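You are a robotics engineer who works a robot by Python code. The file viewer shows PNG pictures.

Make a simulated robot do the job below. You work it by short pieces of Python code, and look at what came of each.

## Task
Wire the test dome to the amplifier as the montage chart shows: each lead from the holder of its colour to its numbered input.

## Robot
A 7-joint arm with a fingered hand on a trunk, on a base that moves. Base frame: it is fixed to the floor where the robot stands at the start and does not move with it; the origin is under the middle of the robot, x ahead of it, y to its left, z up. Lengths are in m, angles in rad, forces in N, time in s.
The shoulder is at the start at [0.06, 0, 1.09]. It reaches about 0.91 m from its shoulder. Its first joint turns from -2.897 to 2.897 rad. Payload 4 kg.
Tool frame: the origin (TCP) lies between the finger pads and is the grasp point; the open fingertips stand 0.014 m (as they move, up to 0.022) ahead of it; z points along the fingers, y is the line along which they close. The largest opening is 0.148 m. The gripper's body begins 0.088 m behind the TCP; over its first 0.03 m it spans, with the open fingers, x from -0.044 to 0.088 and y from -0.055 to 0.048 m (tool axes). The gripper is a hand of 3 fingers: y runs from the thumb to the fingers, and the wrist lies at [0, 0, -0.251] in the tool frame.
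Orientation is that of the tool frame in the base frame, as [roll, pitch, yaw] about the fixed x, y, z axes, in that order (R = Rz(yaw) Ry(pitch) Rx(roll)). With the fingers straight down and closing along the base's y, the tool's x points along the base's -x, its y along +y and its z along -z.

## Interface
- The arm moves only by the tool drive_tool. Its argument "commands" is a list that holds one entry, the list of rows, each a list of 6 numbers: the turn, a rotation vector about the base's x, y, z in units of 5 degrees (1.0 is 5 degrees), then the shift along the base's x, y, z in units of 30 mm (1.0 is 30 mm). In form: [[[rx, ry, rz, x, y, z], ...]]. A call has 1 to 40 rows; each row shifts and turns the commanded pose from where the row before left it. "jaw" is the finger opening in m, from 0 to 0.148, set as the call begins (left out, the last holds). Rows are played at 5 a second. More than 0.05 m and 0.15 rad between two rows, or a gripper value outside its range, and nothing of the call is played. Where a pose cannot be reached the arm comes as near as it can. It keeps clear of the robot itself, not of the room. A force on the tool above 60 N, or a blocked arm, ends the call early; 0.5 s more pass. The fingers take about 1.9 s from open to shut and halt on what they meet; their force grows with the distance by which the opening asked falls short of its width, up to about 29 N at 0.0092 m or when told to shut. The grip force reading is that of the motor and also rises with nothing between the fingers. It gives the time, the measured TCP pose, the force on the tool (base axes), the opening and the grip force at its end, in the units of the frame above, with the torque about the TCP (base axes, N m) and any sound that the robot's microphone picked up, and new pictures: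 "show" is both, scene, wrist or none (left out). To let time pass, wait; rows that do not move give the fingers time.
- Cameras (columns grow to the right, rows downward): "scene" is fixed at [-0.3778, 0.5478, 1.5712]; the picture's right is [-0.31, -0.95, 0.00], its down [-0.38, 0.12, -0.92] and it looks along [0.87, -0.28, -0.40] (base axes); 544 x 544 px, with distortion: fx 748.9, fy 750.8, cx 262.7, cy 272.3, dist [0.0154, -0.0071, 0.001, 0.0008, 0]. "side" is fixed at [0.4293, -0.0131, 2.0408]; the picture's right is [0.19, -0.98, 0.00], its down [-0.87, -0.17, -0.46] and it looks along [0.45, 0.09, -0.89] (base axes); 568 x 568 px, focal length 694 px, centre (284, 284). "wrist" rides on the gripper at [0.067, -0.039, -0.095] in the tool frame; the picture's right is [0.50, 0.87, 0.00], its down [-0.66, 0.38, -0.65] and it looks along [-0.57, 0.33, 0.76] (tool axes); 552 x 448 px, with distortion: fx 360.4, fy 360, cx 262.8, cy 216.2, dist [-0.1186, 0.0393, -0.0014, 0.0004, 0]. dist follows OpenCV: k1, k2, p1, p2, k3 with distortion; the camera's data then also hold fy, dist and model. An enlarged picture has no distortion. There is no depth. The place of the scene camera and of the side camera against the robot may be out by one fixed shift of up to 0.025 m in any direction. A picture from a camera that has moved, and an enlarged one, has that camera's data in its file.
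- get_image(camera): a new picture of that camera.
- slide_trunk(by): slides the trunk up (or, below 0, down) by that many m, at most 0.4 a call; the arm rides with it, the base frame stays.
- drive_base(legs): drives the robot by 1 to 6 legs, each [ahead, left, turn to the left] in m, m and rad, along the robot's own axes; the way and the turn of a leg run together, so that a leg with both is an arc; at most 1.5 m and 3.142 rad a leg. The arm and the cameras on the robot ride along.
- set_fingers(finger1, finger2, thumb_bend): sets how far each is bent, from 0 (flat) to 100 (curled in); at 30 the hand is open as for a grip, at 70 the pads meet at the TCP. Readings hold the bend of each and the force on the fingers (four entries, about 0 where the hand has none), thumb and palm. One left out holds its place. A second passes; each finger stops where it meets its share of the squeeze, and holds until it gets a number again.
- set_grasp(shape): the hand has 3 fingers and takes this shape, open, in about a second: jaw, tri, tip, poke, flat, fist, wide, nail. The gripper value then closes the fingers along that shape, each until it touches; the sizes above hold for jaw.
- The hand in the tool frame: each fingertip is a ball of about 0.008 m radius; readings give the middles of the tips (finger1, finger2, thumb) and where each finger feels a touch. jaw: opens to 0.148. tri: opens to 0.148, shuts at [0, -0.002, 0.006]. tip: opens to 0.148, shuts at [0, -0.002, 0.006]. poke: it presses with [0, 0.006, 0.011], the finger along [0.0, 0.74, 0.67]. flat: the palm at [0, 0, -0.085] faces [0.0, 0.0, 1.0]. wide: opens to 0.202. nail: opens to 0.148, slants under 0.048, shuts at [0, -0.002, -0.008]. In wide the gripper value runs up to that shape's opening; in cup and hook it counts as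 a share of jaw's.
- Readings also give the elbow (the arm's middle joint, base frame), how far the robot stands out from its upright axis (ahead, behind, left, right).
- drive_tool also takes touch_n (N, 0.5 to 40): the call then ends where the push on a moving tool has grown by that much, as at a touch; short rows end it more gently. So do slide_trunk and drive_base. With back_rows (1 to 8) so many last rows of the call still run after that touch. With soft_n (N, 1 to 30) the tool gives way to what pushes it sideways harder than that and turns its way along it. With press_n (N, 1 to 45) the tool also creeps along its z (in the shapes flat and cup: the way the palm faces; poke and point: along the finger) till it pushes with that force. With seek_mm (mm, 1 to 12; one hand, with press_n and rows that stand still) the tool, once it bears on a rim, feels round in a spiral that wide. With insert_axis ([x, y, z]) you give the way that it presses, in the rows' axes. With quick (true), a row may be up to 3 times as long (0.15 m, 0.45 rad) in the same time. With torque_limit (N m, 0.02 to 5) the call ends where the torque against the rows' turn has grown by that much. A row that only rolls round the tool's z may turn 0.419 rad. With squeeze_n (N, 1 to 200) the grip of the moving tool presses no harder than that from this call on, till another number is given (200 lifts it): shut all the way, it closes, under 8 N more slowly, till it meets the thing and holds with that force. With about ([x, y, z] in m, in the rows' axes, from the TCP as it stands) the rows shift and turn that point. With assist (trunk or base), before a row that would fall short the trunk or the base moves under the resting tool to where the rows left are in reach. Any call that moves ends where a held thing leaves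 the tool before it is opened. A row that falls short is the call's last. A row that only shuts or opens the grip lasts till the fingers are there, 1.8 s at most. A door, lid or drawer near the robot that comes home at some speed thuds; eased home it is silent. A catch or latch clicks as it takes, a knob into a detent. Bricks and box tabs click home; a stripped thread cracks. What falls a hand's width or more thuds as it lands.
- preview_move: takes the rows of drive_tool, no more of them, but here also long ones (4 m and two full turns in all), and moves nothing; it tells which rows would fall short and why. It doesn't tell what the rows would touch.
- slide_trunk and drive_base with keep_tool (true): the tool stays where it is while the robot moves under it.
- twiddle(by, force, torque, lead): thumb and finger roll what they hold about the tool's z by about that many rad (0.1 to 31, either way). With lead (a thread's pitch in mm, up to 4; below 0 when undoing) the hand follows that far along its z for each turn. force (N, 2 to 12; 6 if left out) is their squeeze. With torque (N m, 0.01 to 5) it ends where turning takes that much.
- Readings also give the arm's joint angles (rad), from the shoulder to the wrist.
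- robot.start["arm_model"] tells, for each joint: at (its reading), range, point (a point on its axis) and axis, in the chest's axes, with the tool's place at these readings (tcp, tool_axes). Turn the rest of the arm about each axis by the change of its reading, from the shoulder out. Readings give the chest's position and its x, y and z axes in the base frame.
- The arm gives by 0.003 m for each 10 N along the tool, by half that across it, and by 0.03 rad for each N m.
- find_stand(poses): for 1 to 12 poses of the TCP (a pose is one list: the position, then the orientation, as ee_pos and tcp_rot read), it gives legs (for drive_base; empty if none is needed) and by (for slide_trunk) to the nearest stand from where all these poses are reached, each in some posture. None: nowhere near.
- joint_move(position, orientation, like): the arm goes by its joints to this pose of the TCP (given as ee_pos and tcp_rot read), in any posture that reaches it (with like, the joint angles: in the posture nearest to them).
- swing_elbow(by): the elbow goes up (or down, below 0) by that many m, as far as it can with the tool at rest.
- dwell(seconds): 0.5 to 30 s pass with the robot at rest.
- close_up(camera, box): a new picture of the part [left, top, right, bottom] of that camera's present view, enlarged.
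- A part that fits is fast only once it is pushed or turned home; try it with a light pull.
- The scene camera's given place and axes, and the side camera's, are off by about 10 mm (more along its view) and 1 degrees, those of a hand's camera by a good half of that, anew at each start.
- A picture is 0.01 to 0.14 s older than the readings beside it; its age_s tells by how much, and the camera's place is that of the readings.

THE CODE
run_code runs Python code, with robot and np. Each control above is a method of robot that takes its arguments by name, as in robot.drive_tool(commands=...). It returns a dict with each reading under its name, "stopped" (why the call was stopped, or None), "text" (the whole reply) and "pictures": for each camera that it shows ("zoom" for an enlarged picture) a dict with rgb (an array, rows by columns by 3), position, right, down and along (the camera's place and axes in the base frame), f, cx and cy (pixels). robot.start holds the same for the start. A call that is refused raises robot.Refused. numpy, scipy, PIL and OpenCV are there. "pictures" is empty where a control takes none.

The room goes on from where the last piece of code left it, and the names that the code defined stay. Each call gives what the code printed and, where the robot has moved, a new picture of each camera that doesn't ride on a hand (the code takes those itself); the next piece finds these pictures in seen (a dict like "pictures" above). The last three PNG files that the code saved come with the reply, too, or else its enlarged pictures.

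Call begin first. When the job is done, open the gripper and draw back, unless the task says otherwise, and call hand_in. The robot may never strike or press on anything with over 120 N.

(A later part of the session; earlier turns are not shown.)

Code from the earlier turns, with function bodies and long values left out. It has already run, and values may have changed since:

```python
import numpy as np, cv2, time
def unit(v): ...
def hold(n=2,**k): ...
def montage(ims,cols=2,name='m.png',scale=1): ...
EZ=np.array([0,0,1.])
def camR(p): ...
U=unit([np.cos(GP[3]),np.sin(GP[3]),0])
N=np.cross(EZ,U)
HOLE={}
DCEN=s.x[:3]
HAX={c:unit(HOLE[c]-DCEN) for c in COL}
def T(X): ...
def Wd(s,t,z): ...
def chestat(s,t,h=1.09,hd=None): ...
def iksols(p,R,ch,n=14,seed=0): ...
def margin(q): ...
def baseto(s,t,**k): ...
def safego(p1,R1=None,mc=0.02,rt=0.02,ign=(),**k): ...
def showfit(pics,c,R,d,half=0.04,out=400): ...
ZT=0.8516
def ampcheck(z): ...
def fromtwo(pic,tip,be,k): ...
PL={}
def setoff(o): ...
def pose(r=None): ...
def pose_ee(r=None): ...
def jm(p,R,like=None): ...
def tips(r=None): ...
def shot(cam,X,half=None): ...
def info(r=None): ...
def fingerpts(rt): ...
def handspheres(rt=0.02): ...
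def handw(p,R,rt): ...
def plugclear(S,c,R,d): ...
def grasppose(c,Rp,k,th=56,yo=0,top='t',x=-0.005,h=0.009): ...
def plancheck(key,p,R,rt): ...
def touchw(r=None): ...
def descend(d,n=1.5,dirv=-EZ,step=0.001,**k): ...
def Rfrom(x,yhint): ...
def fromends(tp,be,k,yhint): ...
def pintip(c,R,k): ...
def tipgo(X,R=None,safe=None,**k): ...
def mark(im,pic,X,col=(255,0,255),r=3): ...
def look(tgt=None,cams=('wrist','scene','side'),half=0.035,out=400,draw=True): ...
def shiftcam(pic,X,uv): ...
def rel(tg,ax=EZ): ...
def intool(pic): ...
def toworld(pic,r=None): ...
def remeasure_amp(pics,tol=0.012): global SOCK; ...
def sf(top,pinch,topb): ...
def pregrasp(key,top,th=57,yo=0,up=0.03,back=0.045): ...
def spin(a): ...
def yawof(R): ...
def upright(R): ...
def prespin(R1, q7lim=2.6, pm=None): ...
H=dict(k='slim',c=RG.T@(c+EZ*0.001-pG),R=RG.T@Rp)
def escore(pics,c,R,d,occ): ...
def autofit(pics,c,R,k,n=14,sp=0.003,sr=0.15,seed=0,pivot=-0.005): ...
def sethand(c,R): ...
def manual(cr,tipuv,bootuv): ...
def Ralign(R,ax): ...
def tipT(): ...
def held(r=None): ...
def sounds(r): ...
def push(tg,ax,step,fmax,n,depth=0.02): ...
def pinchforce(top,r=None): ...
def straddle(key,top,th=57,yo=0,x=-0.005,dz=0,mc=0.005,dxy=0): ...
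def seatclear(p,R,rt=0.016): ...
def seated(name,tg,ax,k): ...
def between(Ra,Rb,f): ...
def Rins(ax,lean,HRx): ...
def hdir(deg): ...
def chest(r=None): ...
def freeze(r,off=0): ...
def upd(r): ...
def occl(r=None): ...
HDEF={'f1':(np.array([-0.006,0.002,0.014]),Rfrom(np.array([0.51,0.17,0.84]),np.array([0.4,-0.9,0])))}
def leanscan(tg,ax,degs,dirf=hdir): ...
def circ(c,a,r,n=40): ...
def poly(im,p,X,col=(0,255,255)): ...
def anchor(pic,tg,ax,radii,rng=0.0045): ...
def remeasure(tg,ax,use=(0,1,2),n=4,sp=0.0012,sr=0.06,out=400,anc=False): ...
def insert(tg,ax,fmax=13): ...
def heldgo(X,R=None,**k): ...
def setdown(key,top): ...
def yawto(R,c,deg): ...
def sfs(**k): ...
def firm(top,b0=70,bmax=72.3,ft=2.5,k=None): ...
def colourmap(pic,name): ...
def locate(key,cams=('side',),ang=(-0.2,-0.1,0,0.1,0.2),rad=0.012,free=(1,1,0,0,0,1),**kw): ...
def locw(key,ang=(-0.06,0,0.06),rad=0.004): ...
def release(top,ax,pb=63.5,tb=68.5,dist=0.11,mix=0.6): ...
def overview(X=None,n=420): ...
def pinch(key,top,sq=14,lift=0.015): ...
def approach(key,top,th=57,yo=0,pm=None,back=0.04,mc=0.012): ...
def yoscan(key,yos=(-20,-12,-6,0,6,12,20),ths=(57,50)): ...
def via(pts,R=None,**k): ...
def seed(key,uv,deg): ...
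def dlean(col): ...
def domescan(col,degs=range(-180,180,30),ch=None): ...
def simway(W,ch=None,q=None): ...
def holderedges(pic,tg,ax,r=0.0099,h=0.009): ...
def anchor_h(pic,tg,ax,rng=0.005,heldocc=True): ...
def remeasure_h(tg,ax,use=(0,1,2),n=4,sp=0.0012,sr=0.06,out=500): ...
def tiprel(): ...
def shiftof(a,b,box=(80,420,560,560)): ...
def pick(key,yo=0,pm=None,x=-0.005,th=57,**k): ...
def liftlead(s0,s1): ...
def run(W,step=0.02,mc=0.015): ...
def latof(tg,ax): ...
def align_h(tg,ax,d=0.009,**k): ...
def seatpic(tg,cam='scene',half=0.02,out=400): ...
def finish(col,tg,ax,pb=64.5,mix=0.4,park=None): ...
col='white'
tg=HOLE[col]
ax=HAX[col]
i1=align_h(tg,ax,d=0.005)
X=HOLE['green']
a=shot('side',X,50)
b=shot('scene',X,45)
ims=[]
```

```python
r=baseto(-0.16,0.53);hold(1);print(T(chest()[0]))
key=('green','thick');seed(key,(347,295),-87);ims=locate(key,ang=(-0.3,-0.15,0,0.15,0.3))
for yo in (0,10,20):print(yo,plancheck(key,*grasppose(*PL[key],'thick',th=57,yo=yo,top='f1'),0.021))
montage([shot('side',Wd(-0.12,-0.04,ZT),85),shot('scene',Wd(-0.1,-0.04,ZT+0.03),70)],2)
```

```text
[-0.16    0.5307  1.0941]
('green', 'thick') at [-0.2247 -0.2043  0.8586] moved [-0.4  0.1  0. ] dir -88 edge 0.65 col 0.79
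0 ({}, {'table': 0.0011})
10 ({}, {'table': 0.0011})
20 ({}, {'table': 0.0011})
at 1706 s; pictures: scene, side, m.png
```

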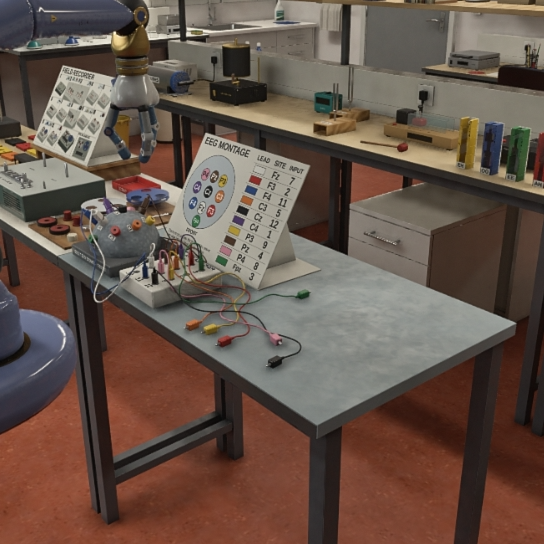

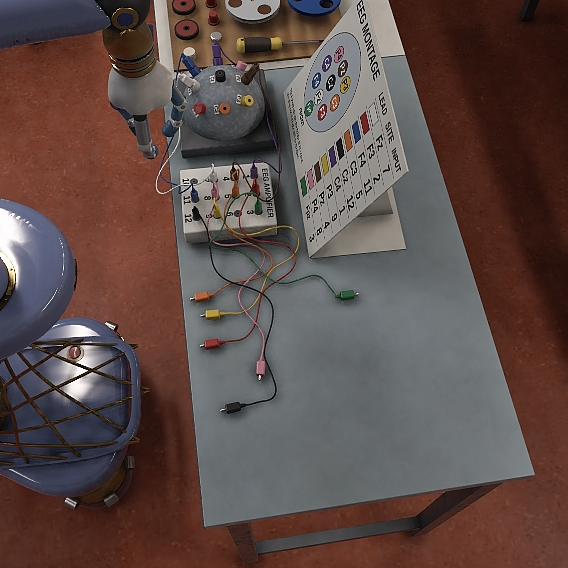

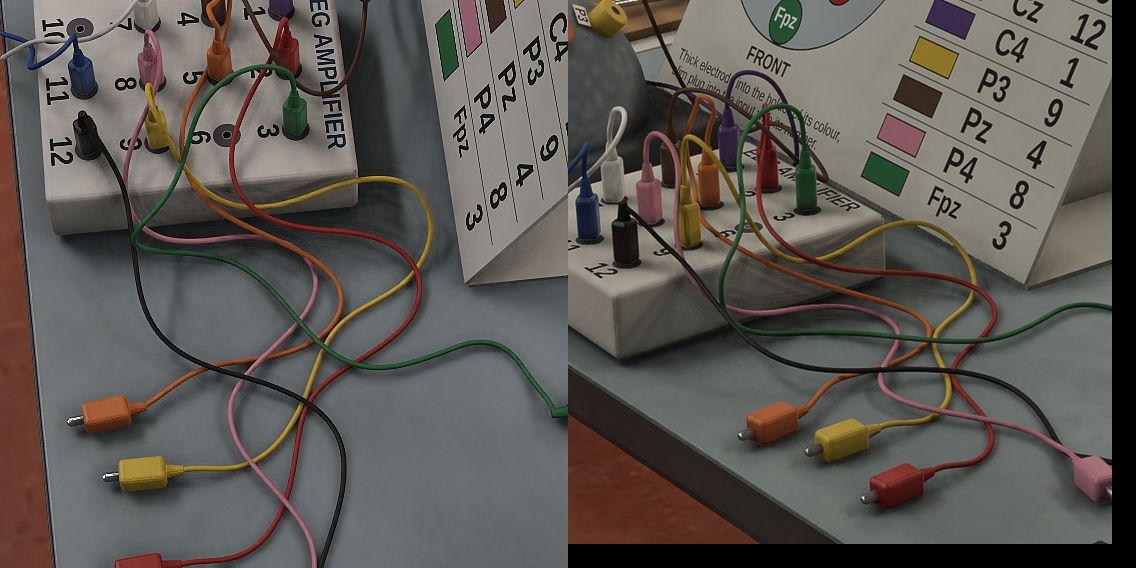

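```python
safego(Wd(-0.25,-0.04,1.13));r=upd(robot.swing_elbow(by=0.2));info()
ok=pick(key,5,pm=Wd(-0.27,-0.06,1.10),x=-0.005)
```

```text
T [-0.2499 -0.0413  1.1295] F [ 0.2844 -0.0955 -1.4   ] ff [0.0, 0.1, 0.0, 0.0, 0.1, 0.0] gw 0.031 gf 0.1 q [-0.    0.52 -0.27  1.15  0.13  1.49  0.39] []
check ({}, {'table': 0.0014})
T [-0.226  -0.1595  0.9002] F [-0.1553 -0.1483 -0.19  ] ff [0.0, 0.0, 0.0, 0.0, 0.0, 0.0] gw 0.0252 gf 0.1 q [ 0.96  1.12  1.01  1.94  0.33 -0.51 -0.19] []
('green', 'thick') at [-0.2283 -0.205   0.8566] moved [-3.6 -0.8  0. ] dir -87 edge 0.7 col 0.7
straddle tips z [0.8594 0.8594] touch [None, None, array([-0.2105, -0.202 ,  0.8497])] [0.1, 0.0, 0.1, 0.0, 0.9, 0.1]
straddled True
narrow ([2.1, 2.2], 0.0)
shut ([8.0, 8.6], 4.1) [[0.0062, 0.0031, 0.0018], [-0.0113, 0.0099, 0.0047], [-0.0002, -0.0141, 0.005]]
frozen ([7.9, 8.1], 0.0) [None, array([-0.2365, -0.2034,  0.8636]), array([-0.221 , -0.1994,  0.8611])]
lifted ([7.9, 8.1], 0.1) [[0.012, 0.0062, 0.0021], [-0.0074, 0.0109, 0.0041], [-0.0002, -0.0141, 0.005]] 
held True
T [-0.2294 -0.2004  0.8836] F [ 0.1297  0.0408 -0.26  ] ff [0.1, 7.9, 0.1, 0.1, 8.1, 0.1] gw 0.0097 gf 8.1 q [ 0.86  1.17  0.94  1.75  0.33 -0.4  -0.21] []
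at 1730 s; pictures: scene, side, m.png
```

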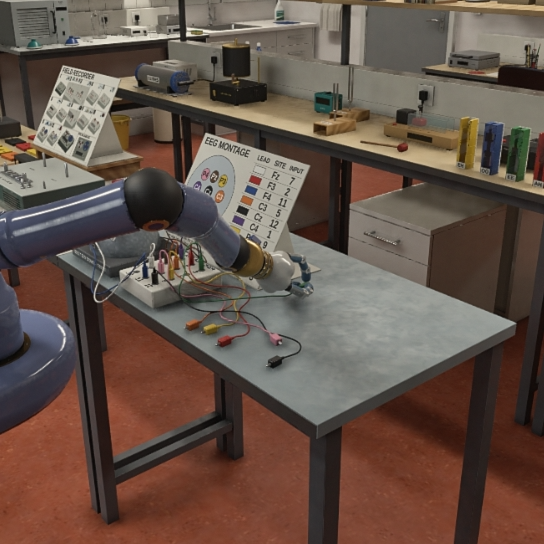

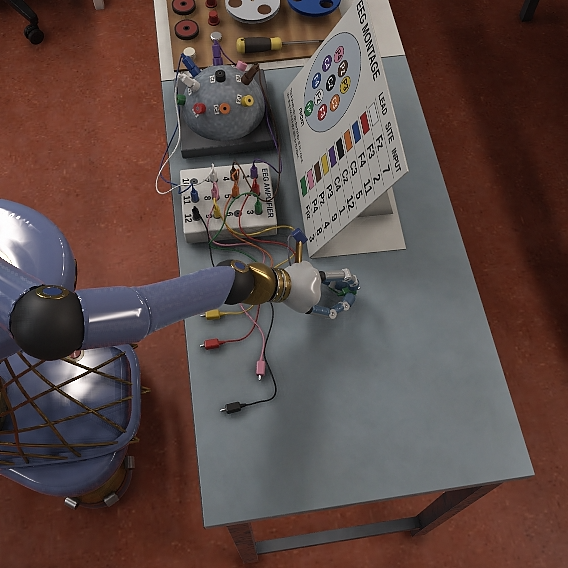

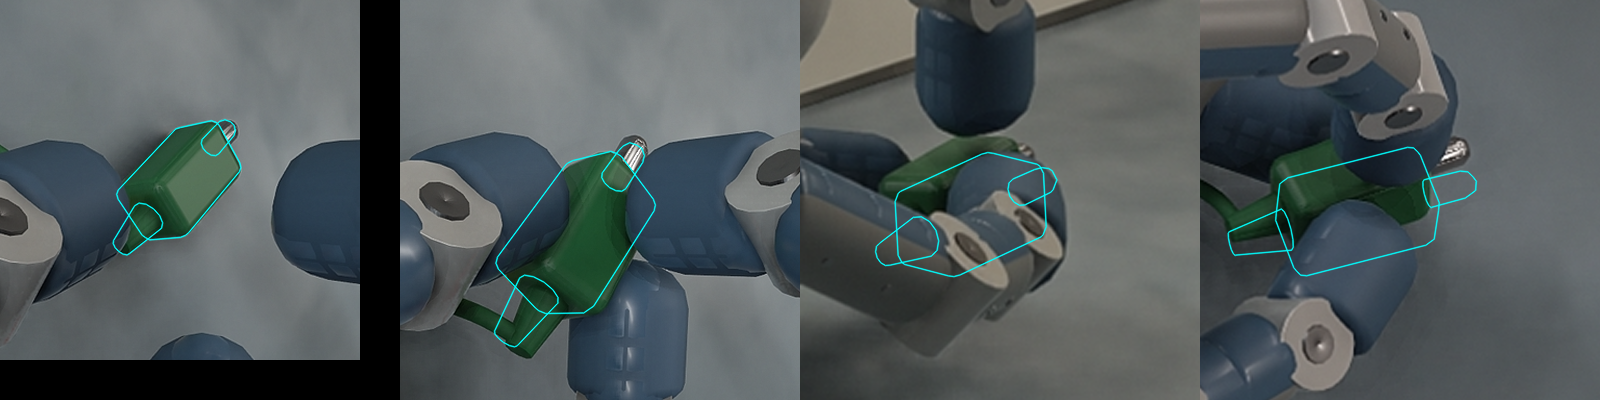

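```python
col='green';tg=HOLE[col];ax=HAX[col];Ra=pose()[1];Rb=Rins(ax,dlean(col)(45),H['R'])
safego(pose()[0]+EZ*0.05+N*0.01-U*0.01,mc=0.003,step=0.015)
Ru=between(Ra,upright(Ra),0.5)
run([(Wd(-0.25,-0.14,1.02),Ra),(Wd(-0.21,-0.08,1.15),Ru)]);info()
r=baseto(-0.16,0.65,keep_tool=True);r=upd(robot.swing_elbow(by=0.2));info()
run([(Wd(-0.10,0.0,1.27),between(Ru,Rb,0.5))]);info()
r=baseto(0.10,0.65);hold(1);print(T(chest()[0]));info()
Ra=pose()[1]
W=[(Wd(0.17,0.13,1.17),between(Ra,Rb,0.6)),(Wd(0.2,0.17,1.03),Rb),(tg+ax*0.055-Rb@tipT(),Rb)]
simway(W);run(W,step=0.015);hold(2);info()
ims=remeasure(tg,ax,n=14,sp=0.003,sr=0.12);print(tiprel())
montage(ims+overview(DCEN+EZ*0.05-U*0.09+N*0.04,n=400),3)
```

```text
T [-0.2107 -0.0807  1.1507] F [-0.0942  0.348  -0.1   ] ff [0.0, 7.7, 0.1, 0.1, 7.7, 0.0] gw 0.0094 gf 7.6 q [0.22 0.24 0.1  1.58 0.14 0.84 0.7 ] []
T [-0.2086 -0.0799  1.1515] F [-0.2532 -0.126  -0.1   ] ff [0.1, 7.7, 0.0, 0.0, 7.7, 0.0] gw 0.0094 gf 7.5 q [0.15 0.64 0.08 0.96 0.08 1.06 0.78] []
T [-0.0984  0.0019  1.27  ] F [ 0.4117  0.2838 -0.5   ] ff [0.0, 7.7, 0.1, 0.0, 7.9, 0.0] gw 0.0094 gf 8.1 q [-0.24  0.34 -0.    1.1  -0.31  1.18  0.97] []
[0.0983 0.6511 1.0939]
T [0.1528 0.0012 1.2693] F [ 0.0671  0.3572 -0.66  ] ff [0.1, 7.7, 0.0, 0.0, 7.7, 0.1] gw 0.0094 gf 7.8 q [-0.24  0.34 -0.01  1.11 -0.32  1.16  0.97] []
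[0.17 0.13 1.17] e 0.000 [-0.43 -0.03  0.03  1.94 -0.75  0.87  1.42] {}
[0.2  0.17 1.03] e 0.000 [-0.54  0.15  0.12  2.28 -1.26  0.8   2.11] {}
[0.23 0.16 0.96] e 0.000 [-0.59  0.38  0.12  2.22 -1.41  0.81  2.36] {}
T [0.2317 0.1578 0.963 ] F [-0.088   0.2405 -0.26  ] ff [0.1, 7.7, 0.1, 0.0, 7.9, 0.0] gw 0.0094 gf 7.6 q [-0.58  0.38  0.13  2.23 -1.42  0.81  2.38] []
hand c [-0.0014 -0.0004  0.0096] x [0.4652 0.2396 0.8522] alpha 31.6
fit (0.69, 0.91) rel (array([-0.1, 50.8, 22. ]), 55.3, 1.2)
[[  1.4  -4.8  16. ]
 [ -4.7 -13.1  -1.2]
 [ -6.6  12.7   2. ]]
at 1752 s; pictures: scene, side, m.png
```

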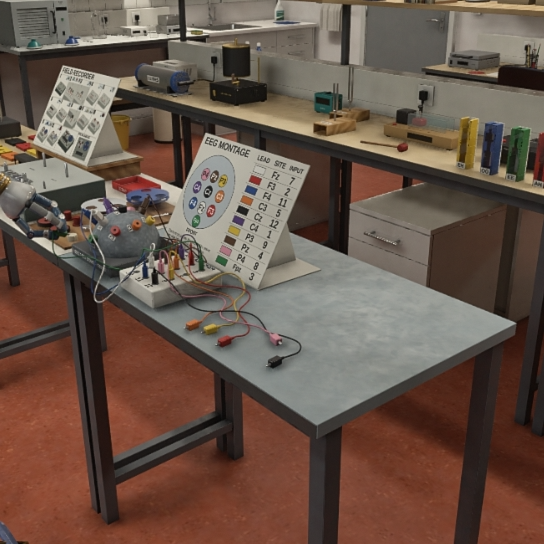

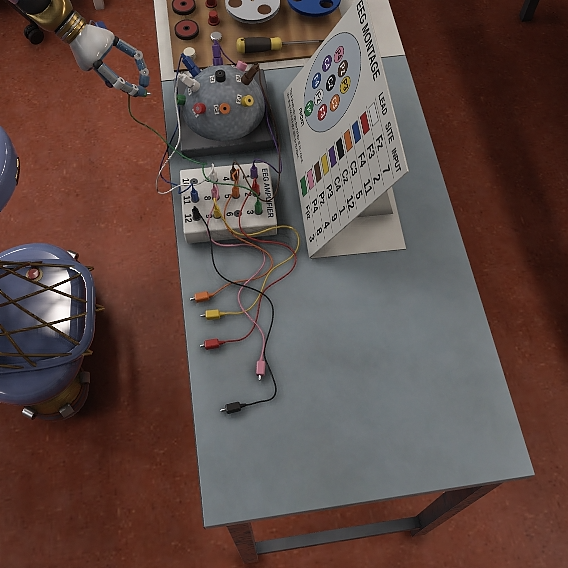

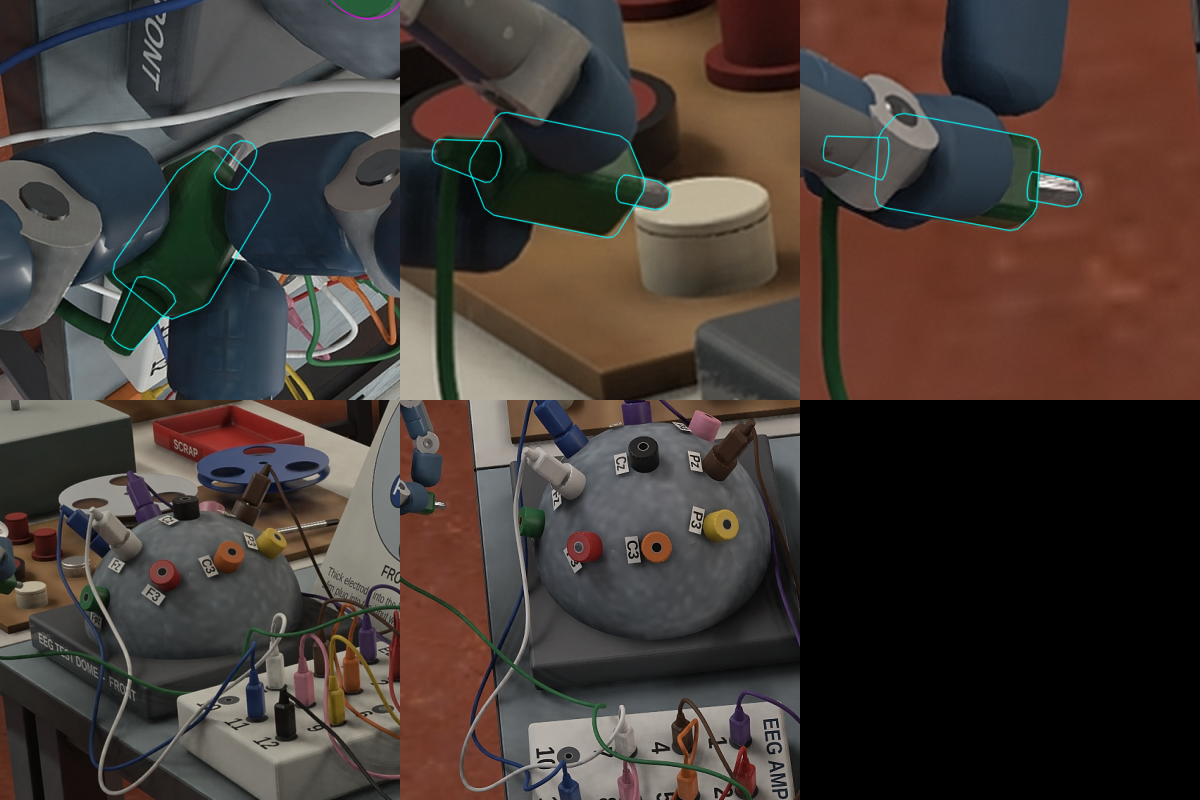

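```python
def domepos():
    d1=shot('side',DCEN+EZ*0.04,55);print('dome',[anchor_h(d1,HOLE[c],HAX[c],heldocc=False,rng=0.008)[1] for c in ('orange','red','yellow','black')])
domepos()
ims=align_h(tg,ax);montage(ims,3);info()
```

```text
dome [([-0.4, -0.4], 0.9, 152), ([0.0, -0.4], 0.89, 133), ([0.4, -0.4], 0.93, 133), ([0.0, 0.0], 0.85, 131)]
anchor [([-1.4, 0.2], 0.77, 123), ([-0.6, -0.5], 0.7, 129), ([-0.5, -0.2], 0.66, 128)]
hand c [-0.0024 -0.0002  0.0107] x [0.516  0.1917 0.8348] alpha 33.4
use [0, 1, 2] fit (0.72, 0.84) rel (array([-0.1,  7.9,  2.4]), 8.2, 4.1) lat [ 0.2  0.4 -0.9]
T [0.2315 0.1154 0.944 ] F [-0.0792 -0.0789 -0.05  ] ff [0.0, 7.7, 0.0, 0.1, 7.7, 0.0] gw 0.0094 gf 7.9 q [-0.56  0.49  0.09  2.13 -1.51  0.77  2.41] []
at 1756 s; pictures: scene, side, m.png
```

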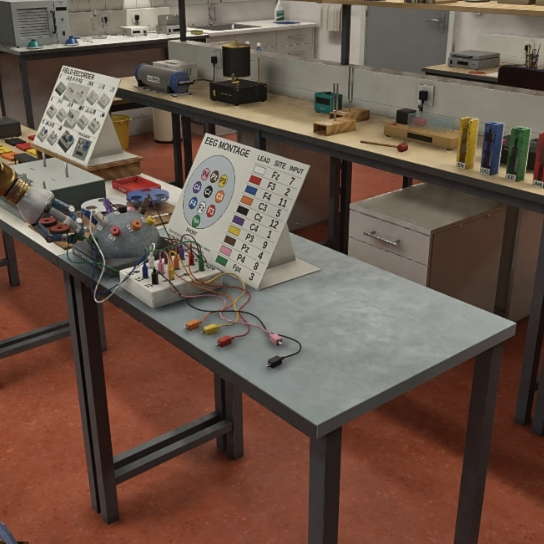

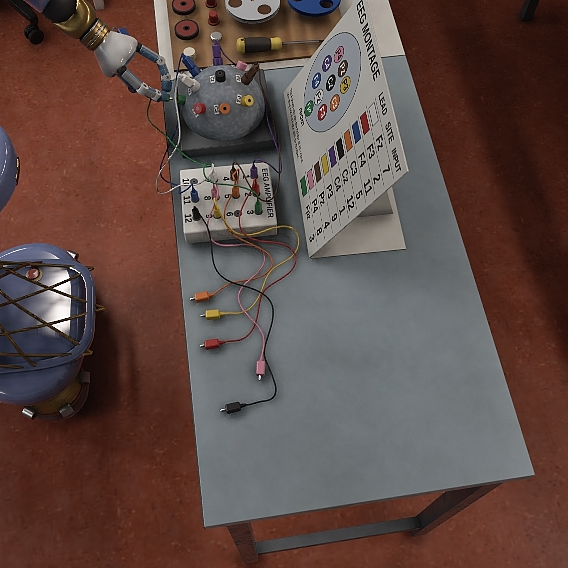

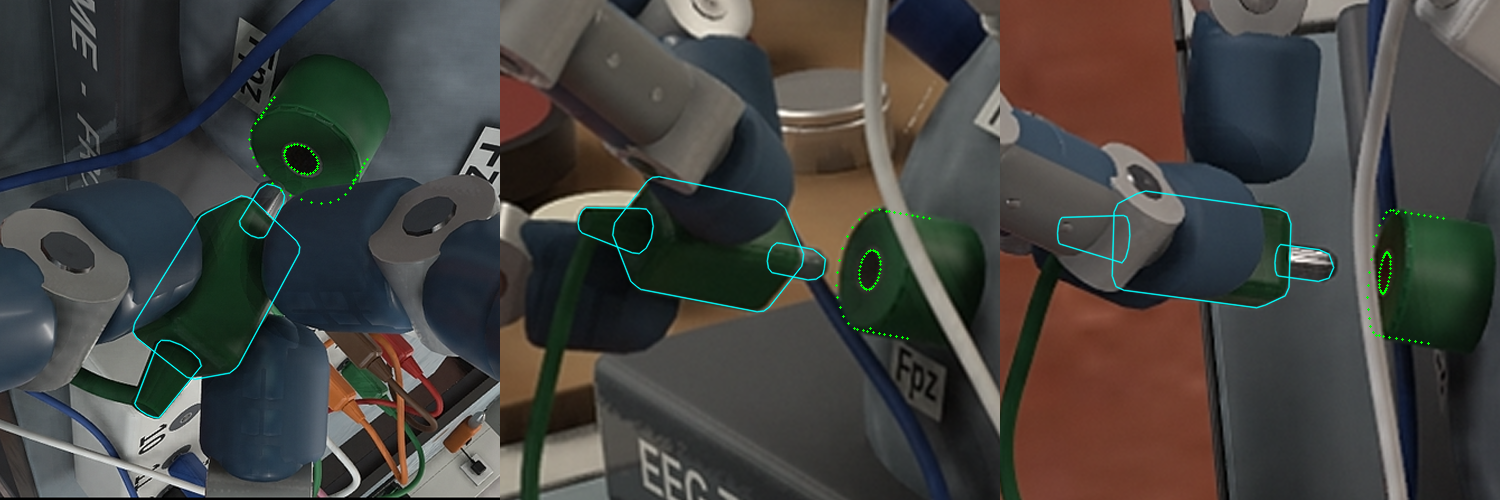

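```python
tp=tipT();x=unit(np.array([0.49,0.22,0.843]));H['R']=Rfrom(x,H['R'][:,1]);H['c']=tp-x*0.022
i1=align_h(tg,ax,d=0.005,n=6)
if latof(tg,ax)<2.0:
    ok,ims=finish(col,tg,ax,pb=64,mix=0.6,park=Wd(0.2,0.14,1.2));montage(i1+ims,3);domepos()
else:montage(i1,3)
```

```text
anchor [([-1.0, 0.3], 0.72, 113), ([-0.5, -0.3], 0.66, 124), ([-0.5, -0.2], 0.61, 128)]
hand c [-0.0022 -0.0009  0.0103] x [0.5171 0.1819 0.8363] alpha 33.2
use [0, 1, 2] fit (0.71, 0.88) rel (array([-0.4,  4.4,  2.3]), 5.0, 2.6) lat [-0.2 -0.1  0.3]
(array([-0. ,  2.3,  0.5]), 2.3, 0.1)
(array([ 0.3, -0. , -0.5]), -0.2, 0.2) Fax 0.9 lat 0.3 0.1 7.7 8.3  
(array([ 0.8, -0.7, -1.9]), -1.4, 0.2) Fax 0.9 lat 0.6 0.0 8.2 8.0  
(array([-0.7, -3. , -1.7]), -3.4, 0.2) Fax 2.3 lat 0.9 0.0 8.0 8.6  
(array([ 1. , -4.6, -1.8]), -5.0, 0.2) Fax 4.4 lat 0.9 0.0 8.4 9.0  
(array([-0.1, -6.2, -2.9]), -6.9, 0.2) Fax 7.7 lat 0.9 0.0 8.6 9.3  
(array([ 0.2, -7.8, -3.7]), -8.6, 0.2) Fax 6.0 lat 1.1 0.1 8.7 9.0  
(array([ 0.6, -9.3, -5. ]), -10.6, 0.2) Fax 5.9 lat 0.8 0.1 9.0 9.0 snap 
snap True
(array([ 1. , -9.8, -5.4]), -11.1, 0.3) Fax 8.5 lat 0.2 0.0 8.9 9.4  
T [0.2339 0.0973 0.9357] F [-0.0156  7.8109  3.4   ] ff [0.0, 8.9, 0.0, 0.0, 9.4, 0.0] gw 0.0098 gf 9.0 q [-0.58  0.58  0.08  2.03 -1.48  0.84  2.42] []
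opened [-1.0363  3.5123  2.5   ] [4.6, 0.1, 0.0, 0.0, 0.0, 0.0]
up None [-0.4435 -0.3786 -0.2   ] 
up None [ 0.3149 -0.6331  0.6   ] 
released True
dome [([-0.4, -0.4], 0.89, 152), ([0.0, -0.4], 0.9, 133), ([0.4, -0.4], 0.92, 133), ([0.0, 0.0], 0.86, 131)]
at 1779 s; pictures: scene, side, m.png
```

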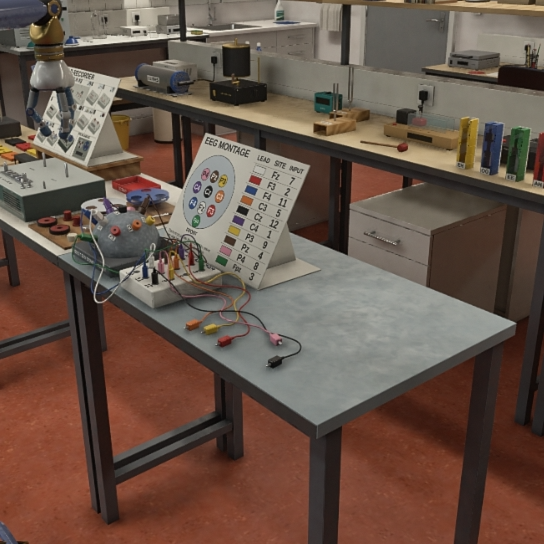

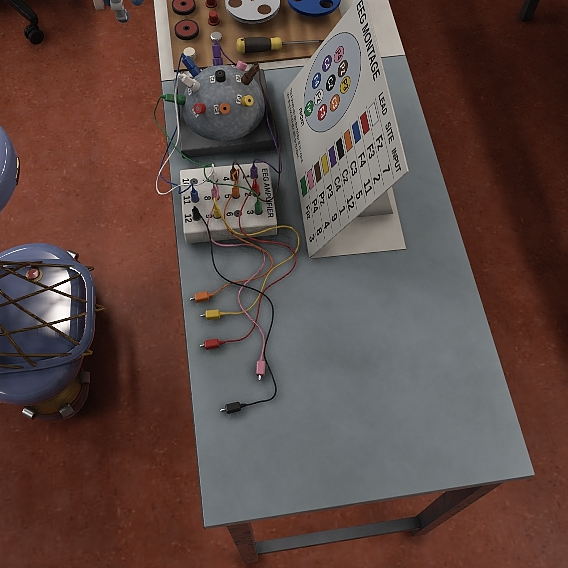

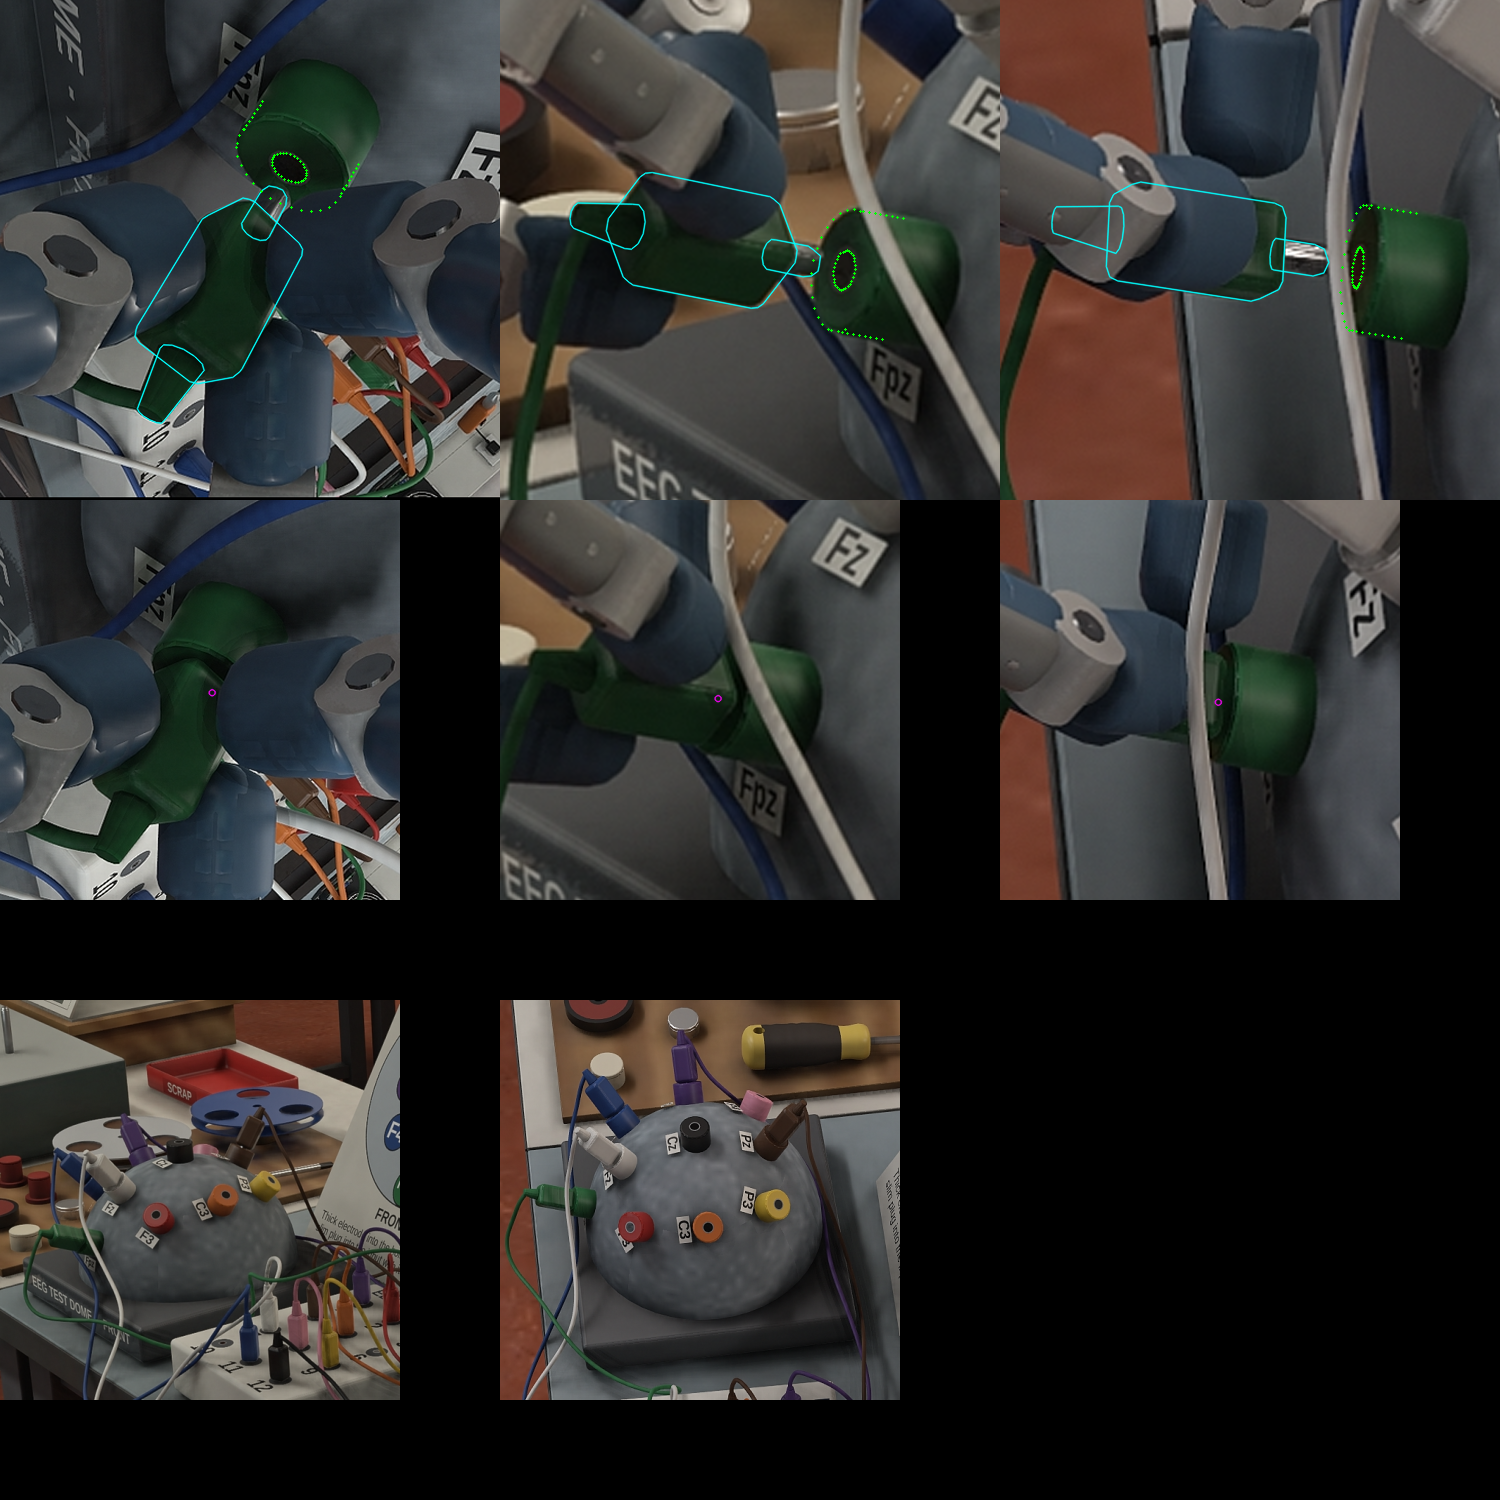

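```python
ims=[]
for nm,uv,dg in (('black',(233,408),95),('pink',(261,367),172),('red',(211,344),92),('yellow',(212,314),88),('orange',(203,296),92)):
    seed((nm,'thick'),uv,dg);ims+=locate((nm,'thick'),ang=(-0.3,-0.15,0,0.15,0.3))
montage(ims,5)
def standscan(key,ths=(57,),yo=0,S=(-0.75,-0.6,-0.45,-0.3,-0.15,0,0.12),TT=(0.44,),HH=(1.09,1.25)):
    for th in ths:
        pg,Rg=grasppose(*PL[key],key[1],th=th,yo=yo,top='f1');print(key,th,plancheck(key,pg,Rg,0.021))
        for h in HH:
          for t in TT:
            for s in S:
                ch=chestat(s,t,h);so=[q for q in iksols(pg,Rg,ch,n=8) if abs(q[2])<0.9];so.sort(key=lambda q:-margin(q))
                if so:print('  ',s,t,h,'margin %.2f'%margin(so[0]),so[0].round(2))
standscan(('black','thick'))
H['c'],H['R']=HDEF['thick'];domescan('black',degs=range(-180,180,15),ch=chestat(0.12,0.5,1.092))
```

```text
('black', 'thick') at [-0.4155  0.029   0.8586] moved [ 0.5 -0.1  0. ] dir 98 edge 0.53 col 0.83
('pink', 'thick') at [-0.3495 -0.0265  0.8586] moved [-2.5  1.1  0. ] dir 168 edge 0.71 col 0.76
('red', 'thick') at [-0.2926  0.0567  0.8586] moved [-0.5 -1.4  0. ] dir 94 edge 0.75 col 0.75
('yellow', 'thick') at [-0.2345  0.0506  0.8586] moved [-1.8 -1.1  0. ] dir 90 edge 0.76 col 0.67
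('orange', 'thick') at [-0.1957  0.0683  0.8586] moved [-1.8  2.6  0. ] dir 97 edge 0.77 col 0.8
('black', 'thick') 57 ({('pink', 'thick'): np.float64(0.0016)}, {'table': 0.0011})
   -0.6 0.44 1.09 margin 0.13 [-0.11  1.26  0.53  1.04 -0.16  1.88 -1.64]
   -0.45 0.44 1.09 margin 0.24 [-0.15  1.09 -0.06  1.27  0.02  1.77 -2.14]
   -0.3 0.44 1.09 margin 0.27 [-0.01  1.12 -0.29  1.26 -0.06  1.73 -2.46]
   -0.15 0.44 1.09 margin 0.22 [ 0.22  1.26 -0.39  0.97 -0.17  1.78 -2.71]
   -0.6 0.44 1.25 margin 0.17 [-0.32  1.65  0.12  0.63  0.09  1.84 -1.87]
   -0.45 0.44 1.25 margin 0.34 [-0.11  1.5   0.01  0.97 -0.03  1.67 -2.1 ]
   -0.3 0.44 1.25 margin 0.36 [ 0.04  1.52 -0.24  0.95 -0.02  1.64 -2.39]
   -0.15 0.44 1.25 margin 0.19 [ 0.31  1.73 -0.35  0.48 -0.12  1.82 -2.63]
-180 handdir [-0.54 -0.01  0.84] holders 0.029 seat 0.038 {} 5 [0.3 0.4 0.3 1.8 0.5 1.  2.3]
-165 handdir [-0.52 -0.15  0.84] holders 0.030 seat 0.038 {} 5 [0.3 0.5 0.3 1.6 0.4 1.2 2.2]
-150 handdir [-0.47 -0.28  0.84] holders 0.034 seat 0.038 {} 4 [0.5 0.7 0.7 1.5 0.1 1.3 2.2]
-135 handdir [-0.38 -0.39  0.84] holders 0.031 seat 0.031 {} 4 [0.4 0.8 0.7 1.3 0.  1.5 2.1]
-120 handdir [-0.27 -0.47  0.84] holders 0.025 seat 0.022 {} 4 [0.1 0.8 0.4 1.2 0.1 1.7 1.8]
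-105 handdir [-0.14 -0.53  0.84] holders 0.019 seat 0.011 {} 4 [ 0.1  0.9  0.4  1.  -0.1  1.8  1.6]
-90 handdir [-0.   -0.55  0.84] holders 0.017 seat 0.005 {} 4 [-0.2  0.9 -0.1  0.9  0.2  1.9  1.2]
-75 handdir [ 0.14 -0.53  0.84] holders 0.018 seat 0.008 {} 4 [-0.3  0.9 -0.1  0.9  0.   1.9  1. ]
-60 handdir [ 0.27 -0.47  0.84] holders 0.022 seat 0.018 {} 5 [-0.3  0.9 -0.   1.  -0.1  1.8  0.9]
-45 handdir [ 0.38 -0.39  0.84] holders 0.029 seat 0.028 {} 4 [-0.4  0.8  0.   1.1 -0.2  1.8  0.7]
-30 handdir [ 0.47 -0.28  0.84] holders 0.035 seat 0.036 {} 4 [-0.8  0.9 -0.7  1.2  0.1  1.6  0.2]
-15 handdir [ 0.52 -0.15  0.84] holders 0.032 seat 0.027 {} 3 [-0.8  0.8 -0.6  1.3 -0.   1.5  0.1]
0 handdir [ 0.54 -0.01  0.84] holders 0.030 seat 0.024 {} 2 [-0.9  0.7 -0.6  1.5 -0.2  1.3 -0. ]
15 handdir [0.52 0.13 0.84] holders 0.031 seat 0.025 {} 2 [-0.9  0.6 -0.5  1.7 -0.3  1.1 -0.1]
30 handdir [0.47 0.26 0.84] holders 0.035 seat 0.035 {} 5 [-0.9  0.4 -0.4  1.8 -0.5  1.  -0.2]
45 handdir [0.38 0.38 0.85] holders 0.034 seat 0.034 {} 5 [-0.8  0.3 -0.4  2.  -0.6  0.8 -0.3]
60 handdir [0.27 0.46 0.85] holders 0.028 seat 0.026 {} 5 [-0.2  0.2  0.3  2.1 -0.9  0.7 -0.4]
75 handdir [0.14 0.52 0.85] holders 0.023 seat 0.015 {} 5 [-0.5  0.2 -0.1  2.2  2.3 -0.5  2.4]
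90 handdir [-0.    0.53  0.85] holders 0.020 seat 0.010 {} 5 [ 0.2  0.1  0.5  2.3  2.3 -0.3  2.1]
105 handdir [-0.14  0.52  0.85] holders 0.021 seat 0.013 {} 2 [ 0.4  0.1  0.6  2.3 -0.2  0.2 -1.9]
120 handdir [-0.27  0.46  0.84] holders 0.026 seat 0.022 {} 5 [ 0.8  0.2  1.   2.2  0.2  0.3 -2.6]
135 handdir [-0.38  0.38  0.84] holders 0.032 seat 0.032 {} 5 [-0.8  0.2 -0.9  2.2  1.1  0.7  2.6]
150 handdir [-0.47  0.26  0.84] holders 0.036 seat 0.040 {} 5 [-0.7  0.4 -0.9  2.1  1.1  0.9  2.3]
165 handdir [-0.52  0.13  0.84] holders 0.031 seat 0.040 {} 5 [-0.6  0.5 -0.9  1.9  1.1  1.2  2.1]
at 1779 s; pictures: m.png
```

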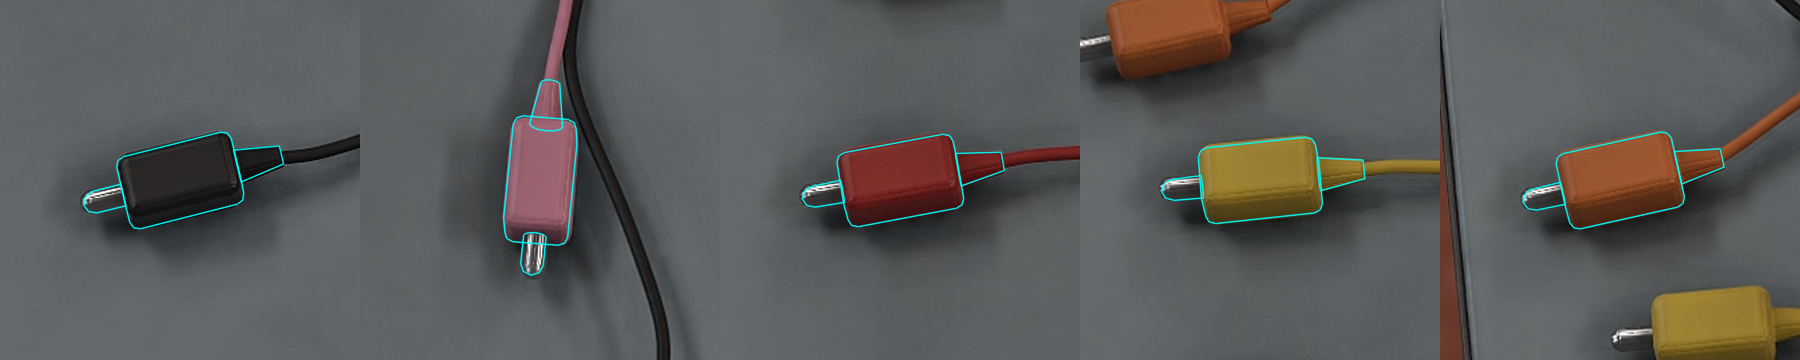

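```python
safego(Wd(0.13,0.14,1.2))
r=baseto(-0.38,0.60);r=baseto(-0.38,0.44);r=upd(robot.slide_trunk(by=0.10));print(r['stopped']);hold(1);print(T(chest()[0]));info()
key=('black','thick');yoscan(key,yos=(-16,-8,0,8),ths=(57,))
p1,R1=pregrasp(key,'f1',th=57,yo=-8,back=0.04)
for p in (p1+EZ*0.035,p1):
    so=iksols(p,R1,chest(),n=8);so.sort(key=lambda q:-margin(q));print([q.round(2) for q in so[:2]])
```

```text
None
[-0.3802  0.4382  1.1542]
T [-0.3527 -0.0728  1.2602] F [-0.0919 -0.1168  0.08  ] ff [0.1, 0.0, 0.0, 0.0, 0.0, 0.0] gw 0.0296 gf 0.1 q [-0.07  0.28  0.02  1.27 -0.01  1.59  0.64] []
57 [(-16, {}), (-8, {'pink': 0.0054}), (0, {'pink': 0.0016}), (8, {'pink': 0.002})]
check ({('pink', 'thick'): np.float64(0.0058)}, {'table': 0.0014})
[array([-0.02,  1.2 , -0.1 ,  1.03,  0.02,  1.9 , -2.18]), array([-0.09,  1.21, -0.23,  1.03,  0.11,  1.91, -2.25])]
[array([-0.01,  1.28, -0.08,  0.98,  0.02,  1.87, -2.17]), array([-0.08,  1.29, -0.22,  0.98,  0.12,  1.88, -2.23])]
at 1786 s; pictures: scene, side
```

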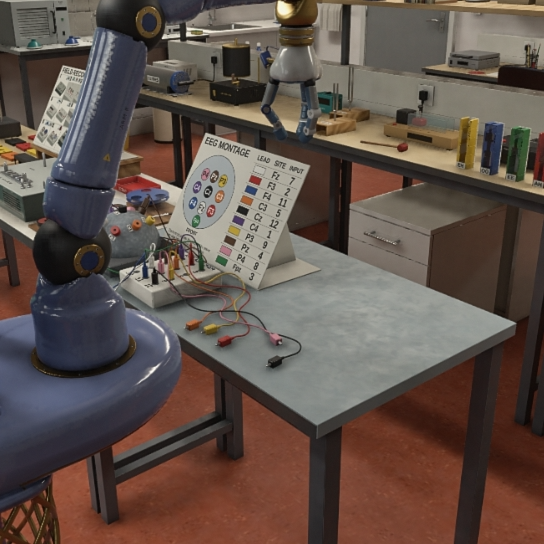

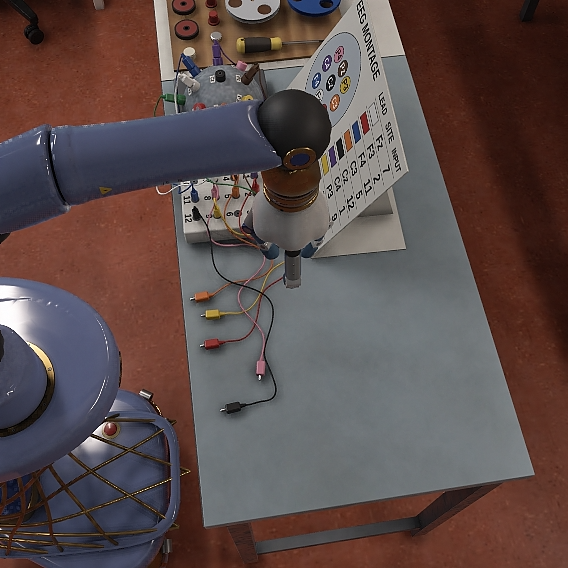

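```python
ok=pick(key,-10,pm=Wd(-0.41,-0.03,1.03),x=-0.005,back=0.035)
```

```text
check ({('pink', 'thick'): np.float64(0.007)}, {'table': 0.0014})
T [-0.4095 -0.0117  0.8995] F [-0.1299 -0.1357 -0.34  ] ff [0.0, 0.0, 0.0, 0.0, 0.1, 0.0] gw 0.027 gf 0.0 q [ 0.19  1.29  0.32  1.01 -0.25  1.87 -1.95] []
('black', 'thick') at [-0.4179  0.0268  0.8566] moved [-2.4 -2.2  0. ] dir 99 edge 0.46 col 0.44
straddle tips z [0.859  0.8594] touch [] [0.0, 0.0, 0.0, 0.0, 0.1, 0.0]
straddled True
narrow ([0.9, 0.9], 0.0)
shut ([7.8, 7.8], 3.9) [[0.0055, 0.0029, 0.0029], [-0.0106, 0.0069, 0.0051], [-0.0004, -0.0138, 0.0045]]
frozen ([8.6, 8.5], 0.1) [None, array([-0.4095,  0.0243,  0.8591]), array([-0.4247,  0.0226,  0.859 ])]
lifted ([8.6, 8.6], 0.1) [[0.0119, 0.007, 0.0034], [-0.0093, 0.0069, 0.0055], [-0.0004, -0.0138, 0.0045]] 
held True
T [-0.4155  0.0211  0.8825] F [-0.0158  0.0158  0.04  ] ff [0.1, 8.6, 0.0, 0.1, 8.6, 0.1] gw 0.0086 gf 9.0 q [ 0.22  1.24  0.32  1.22 -0.26  1.74 -1.95] []
at 1813 s; pictures: scene, side, m.png
```

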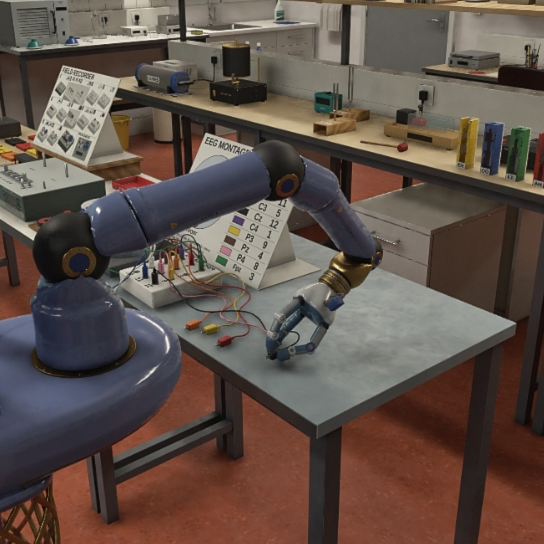

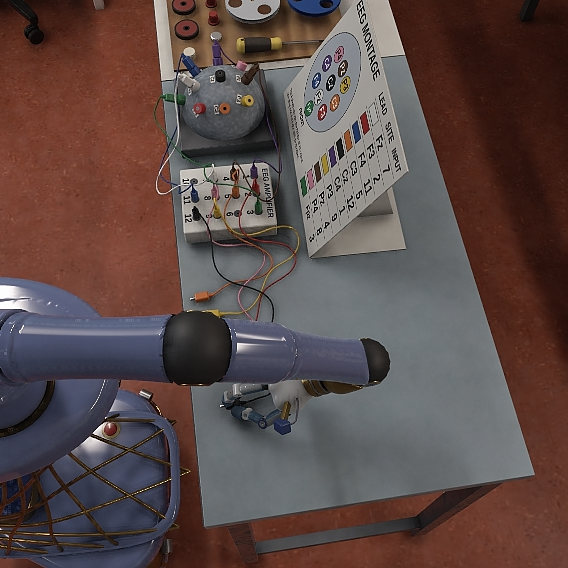

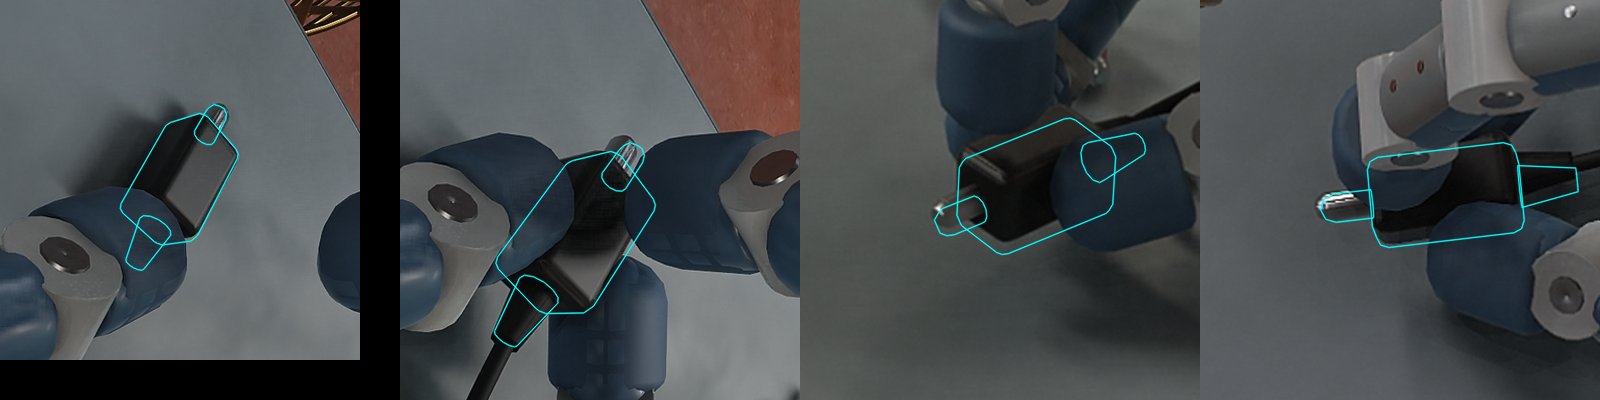

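```python
col='black';tg=HOLE[col];ax=HAX[col];Ra=pose()[1];Rb=Rins(ax,hdir(-55),H['R'])
Ru=lambda dg:upright(Rins(EZ,hdir(dg),H['R']))
safego(pose()[0]+EZ*0.05,between(Ra,upright(Ra),0.1),mc=0.003,step=0.015)
run([(Wd(-0.39,-0.04,1.02),between(Ra,upright(Ra),0.7)),(Wd(-0.30,-0.03,1.13),Ru(60)),(Wd(-0.2,0.02,1.23),Ru(0))]);info()
r=baseto(-0.38,0.52);hold(1);info()
r=baseto(-0.15,0.52);hold(1);info()
```

```text
T [-0.2012  0.02    1.2305] F [ 0.4422 -0.2539 -1.    ] ff [0.0, 8.7, 0.0, 0.0, 8.8, 0.0] gw 0.0086 gf 8.9 q [-0.09  0.13  0.45  1.57 -0.06  1.45  0.03] []
T [-0.2006  0.1014  1.2305] F [ 0.4143  0.0403 -0.44  ] ff [0.1, 8.7, 0.0, 0.0, 8.7, 0.1] gw 0.0086 gf 8.1 q [-0.09  0.13  0.45  1.57 -0.06  1.45  0.02] []
T [0.033  0.1005 1.2306] F [ 0.2306 -0.0985 -0.08  ] ff [0.1, 8.7, 0.0, 0.0, 8.7, 0.0] gw 0.0086 gf 8.8 q [-0.09  0.13  0.45  1.57 -0.06  1.45  0.02] []
at 1828 s; pictures: scene, side
```

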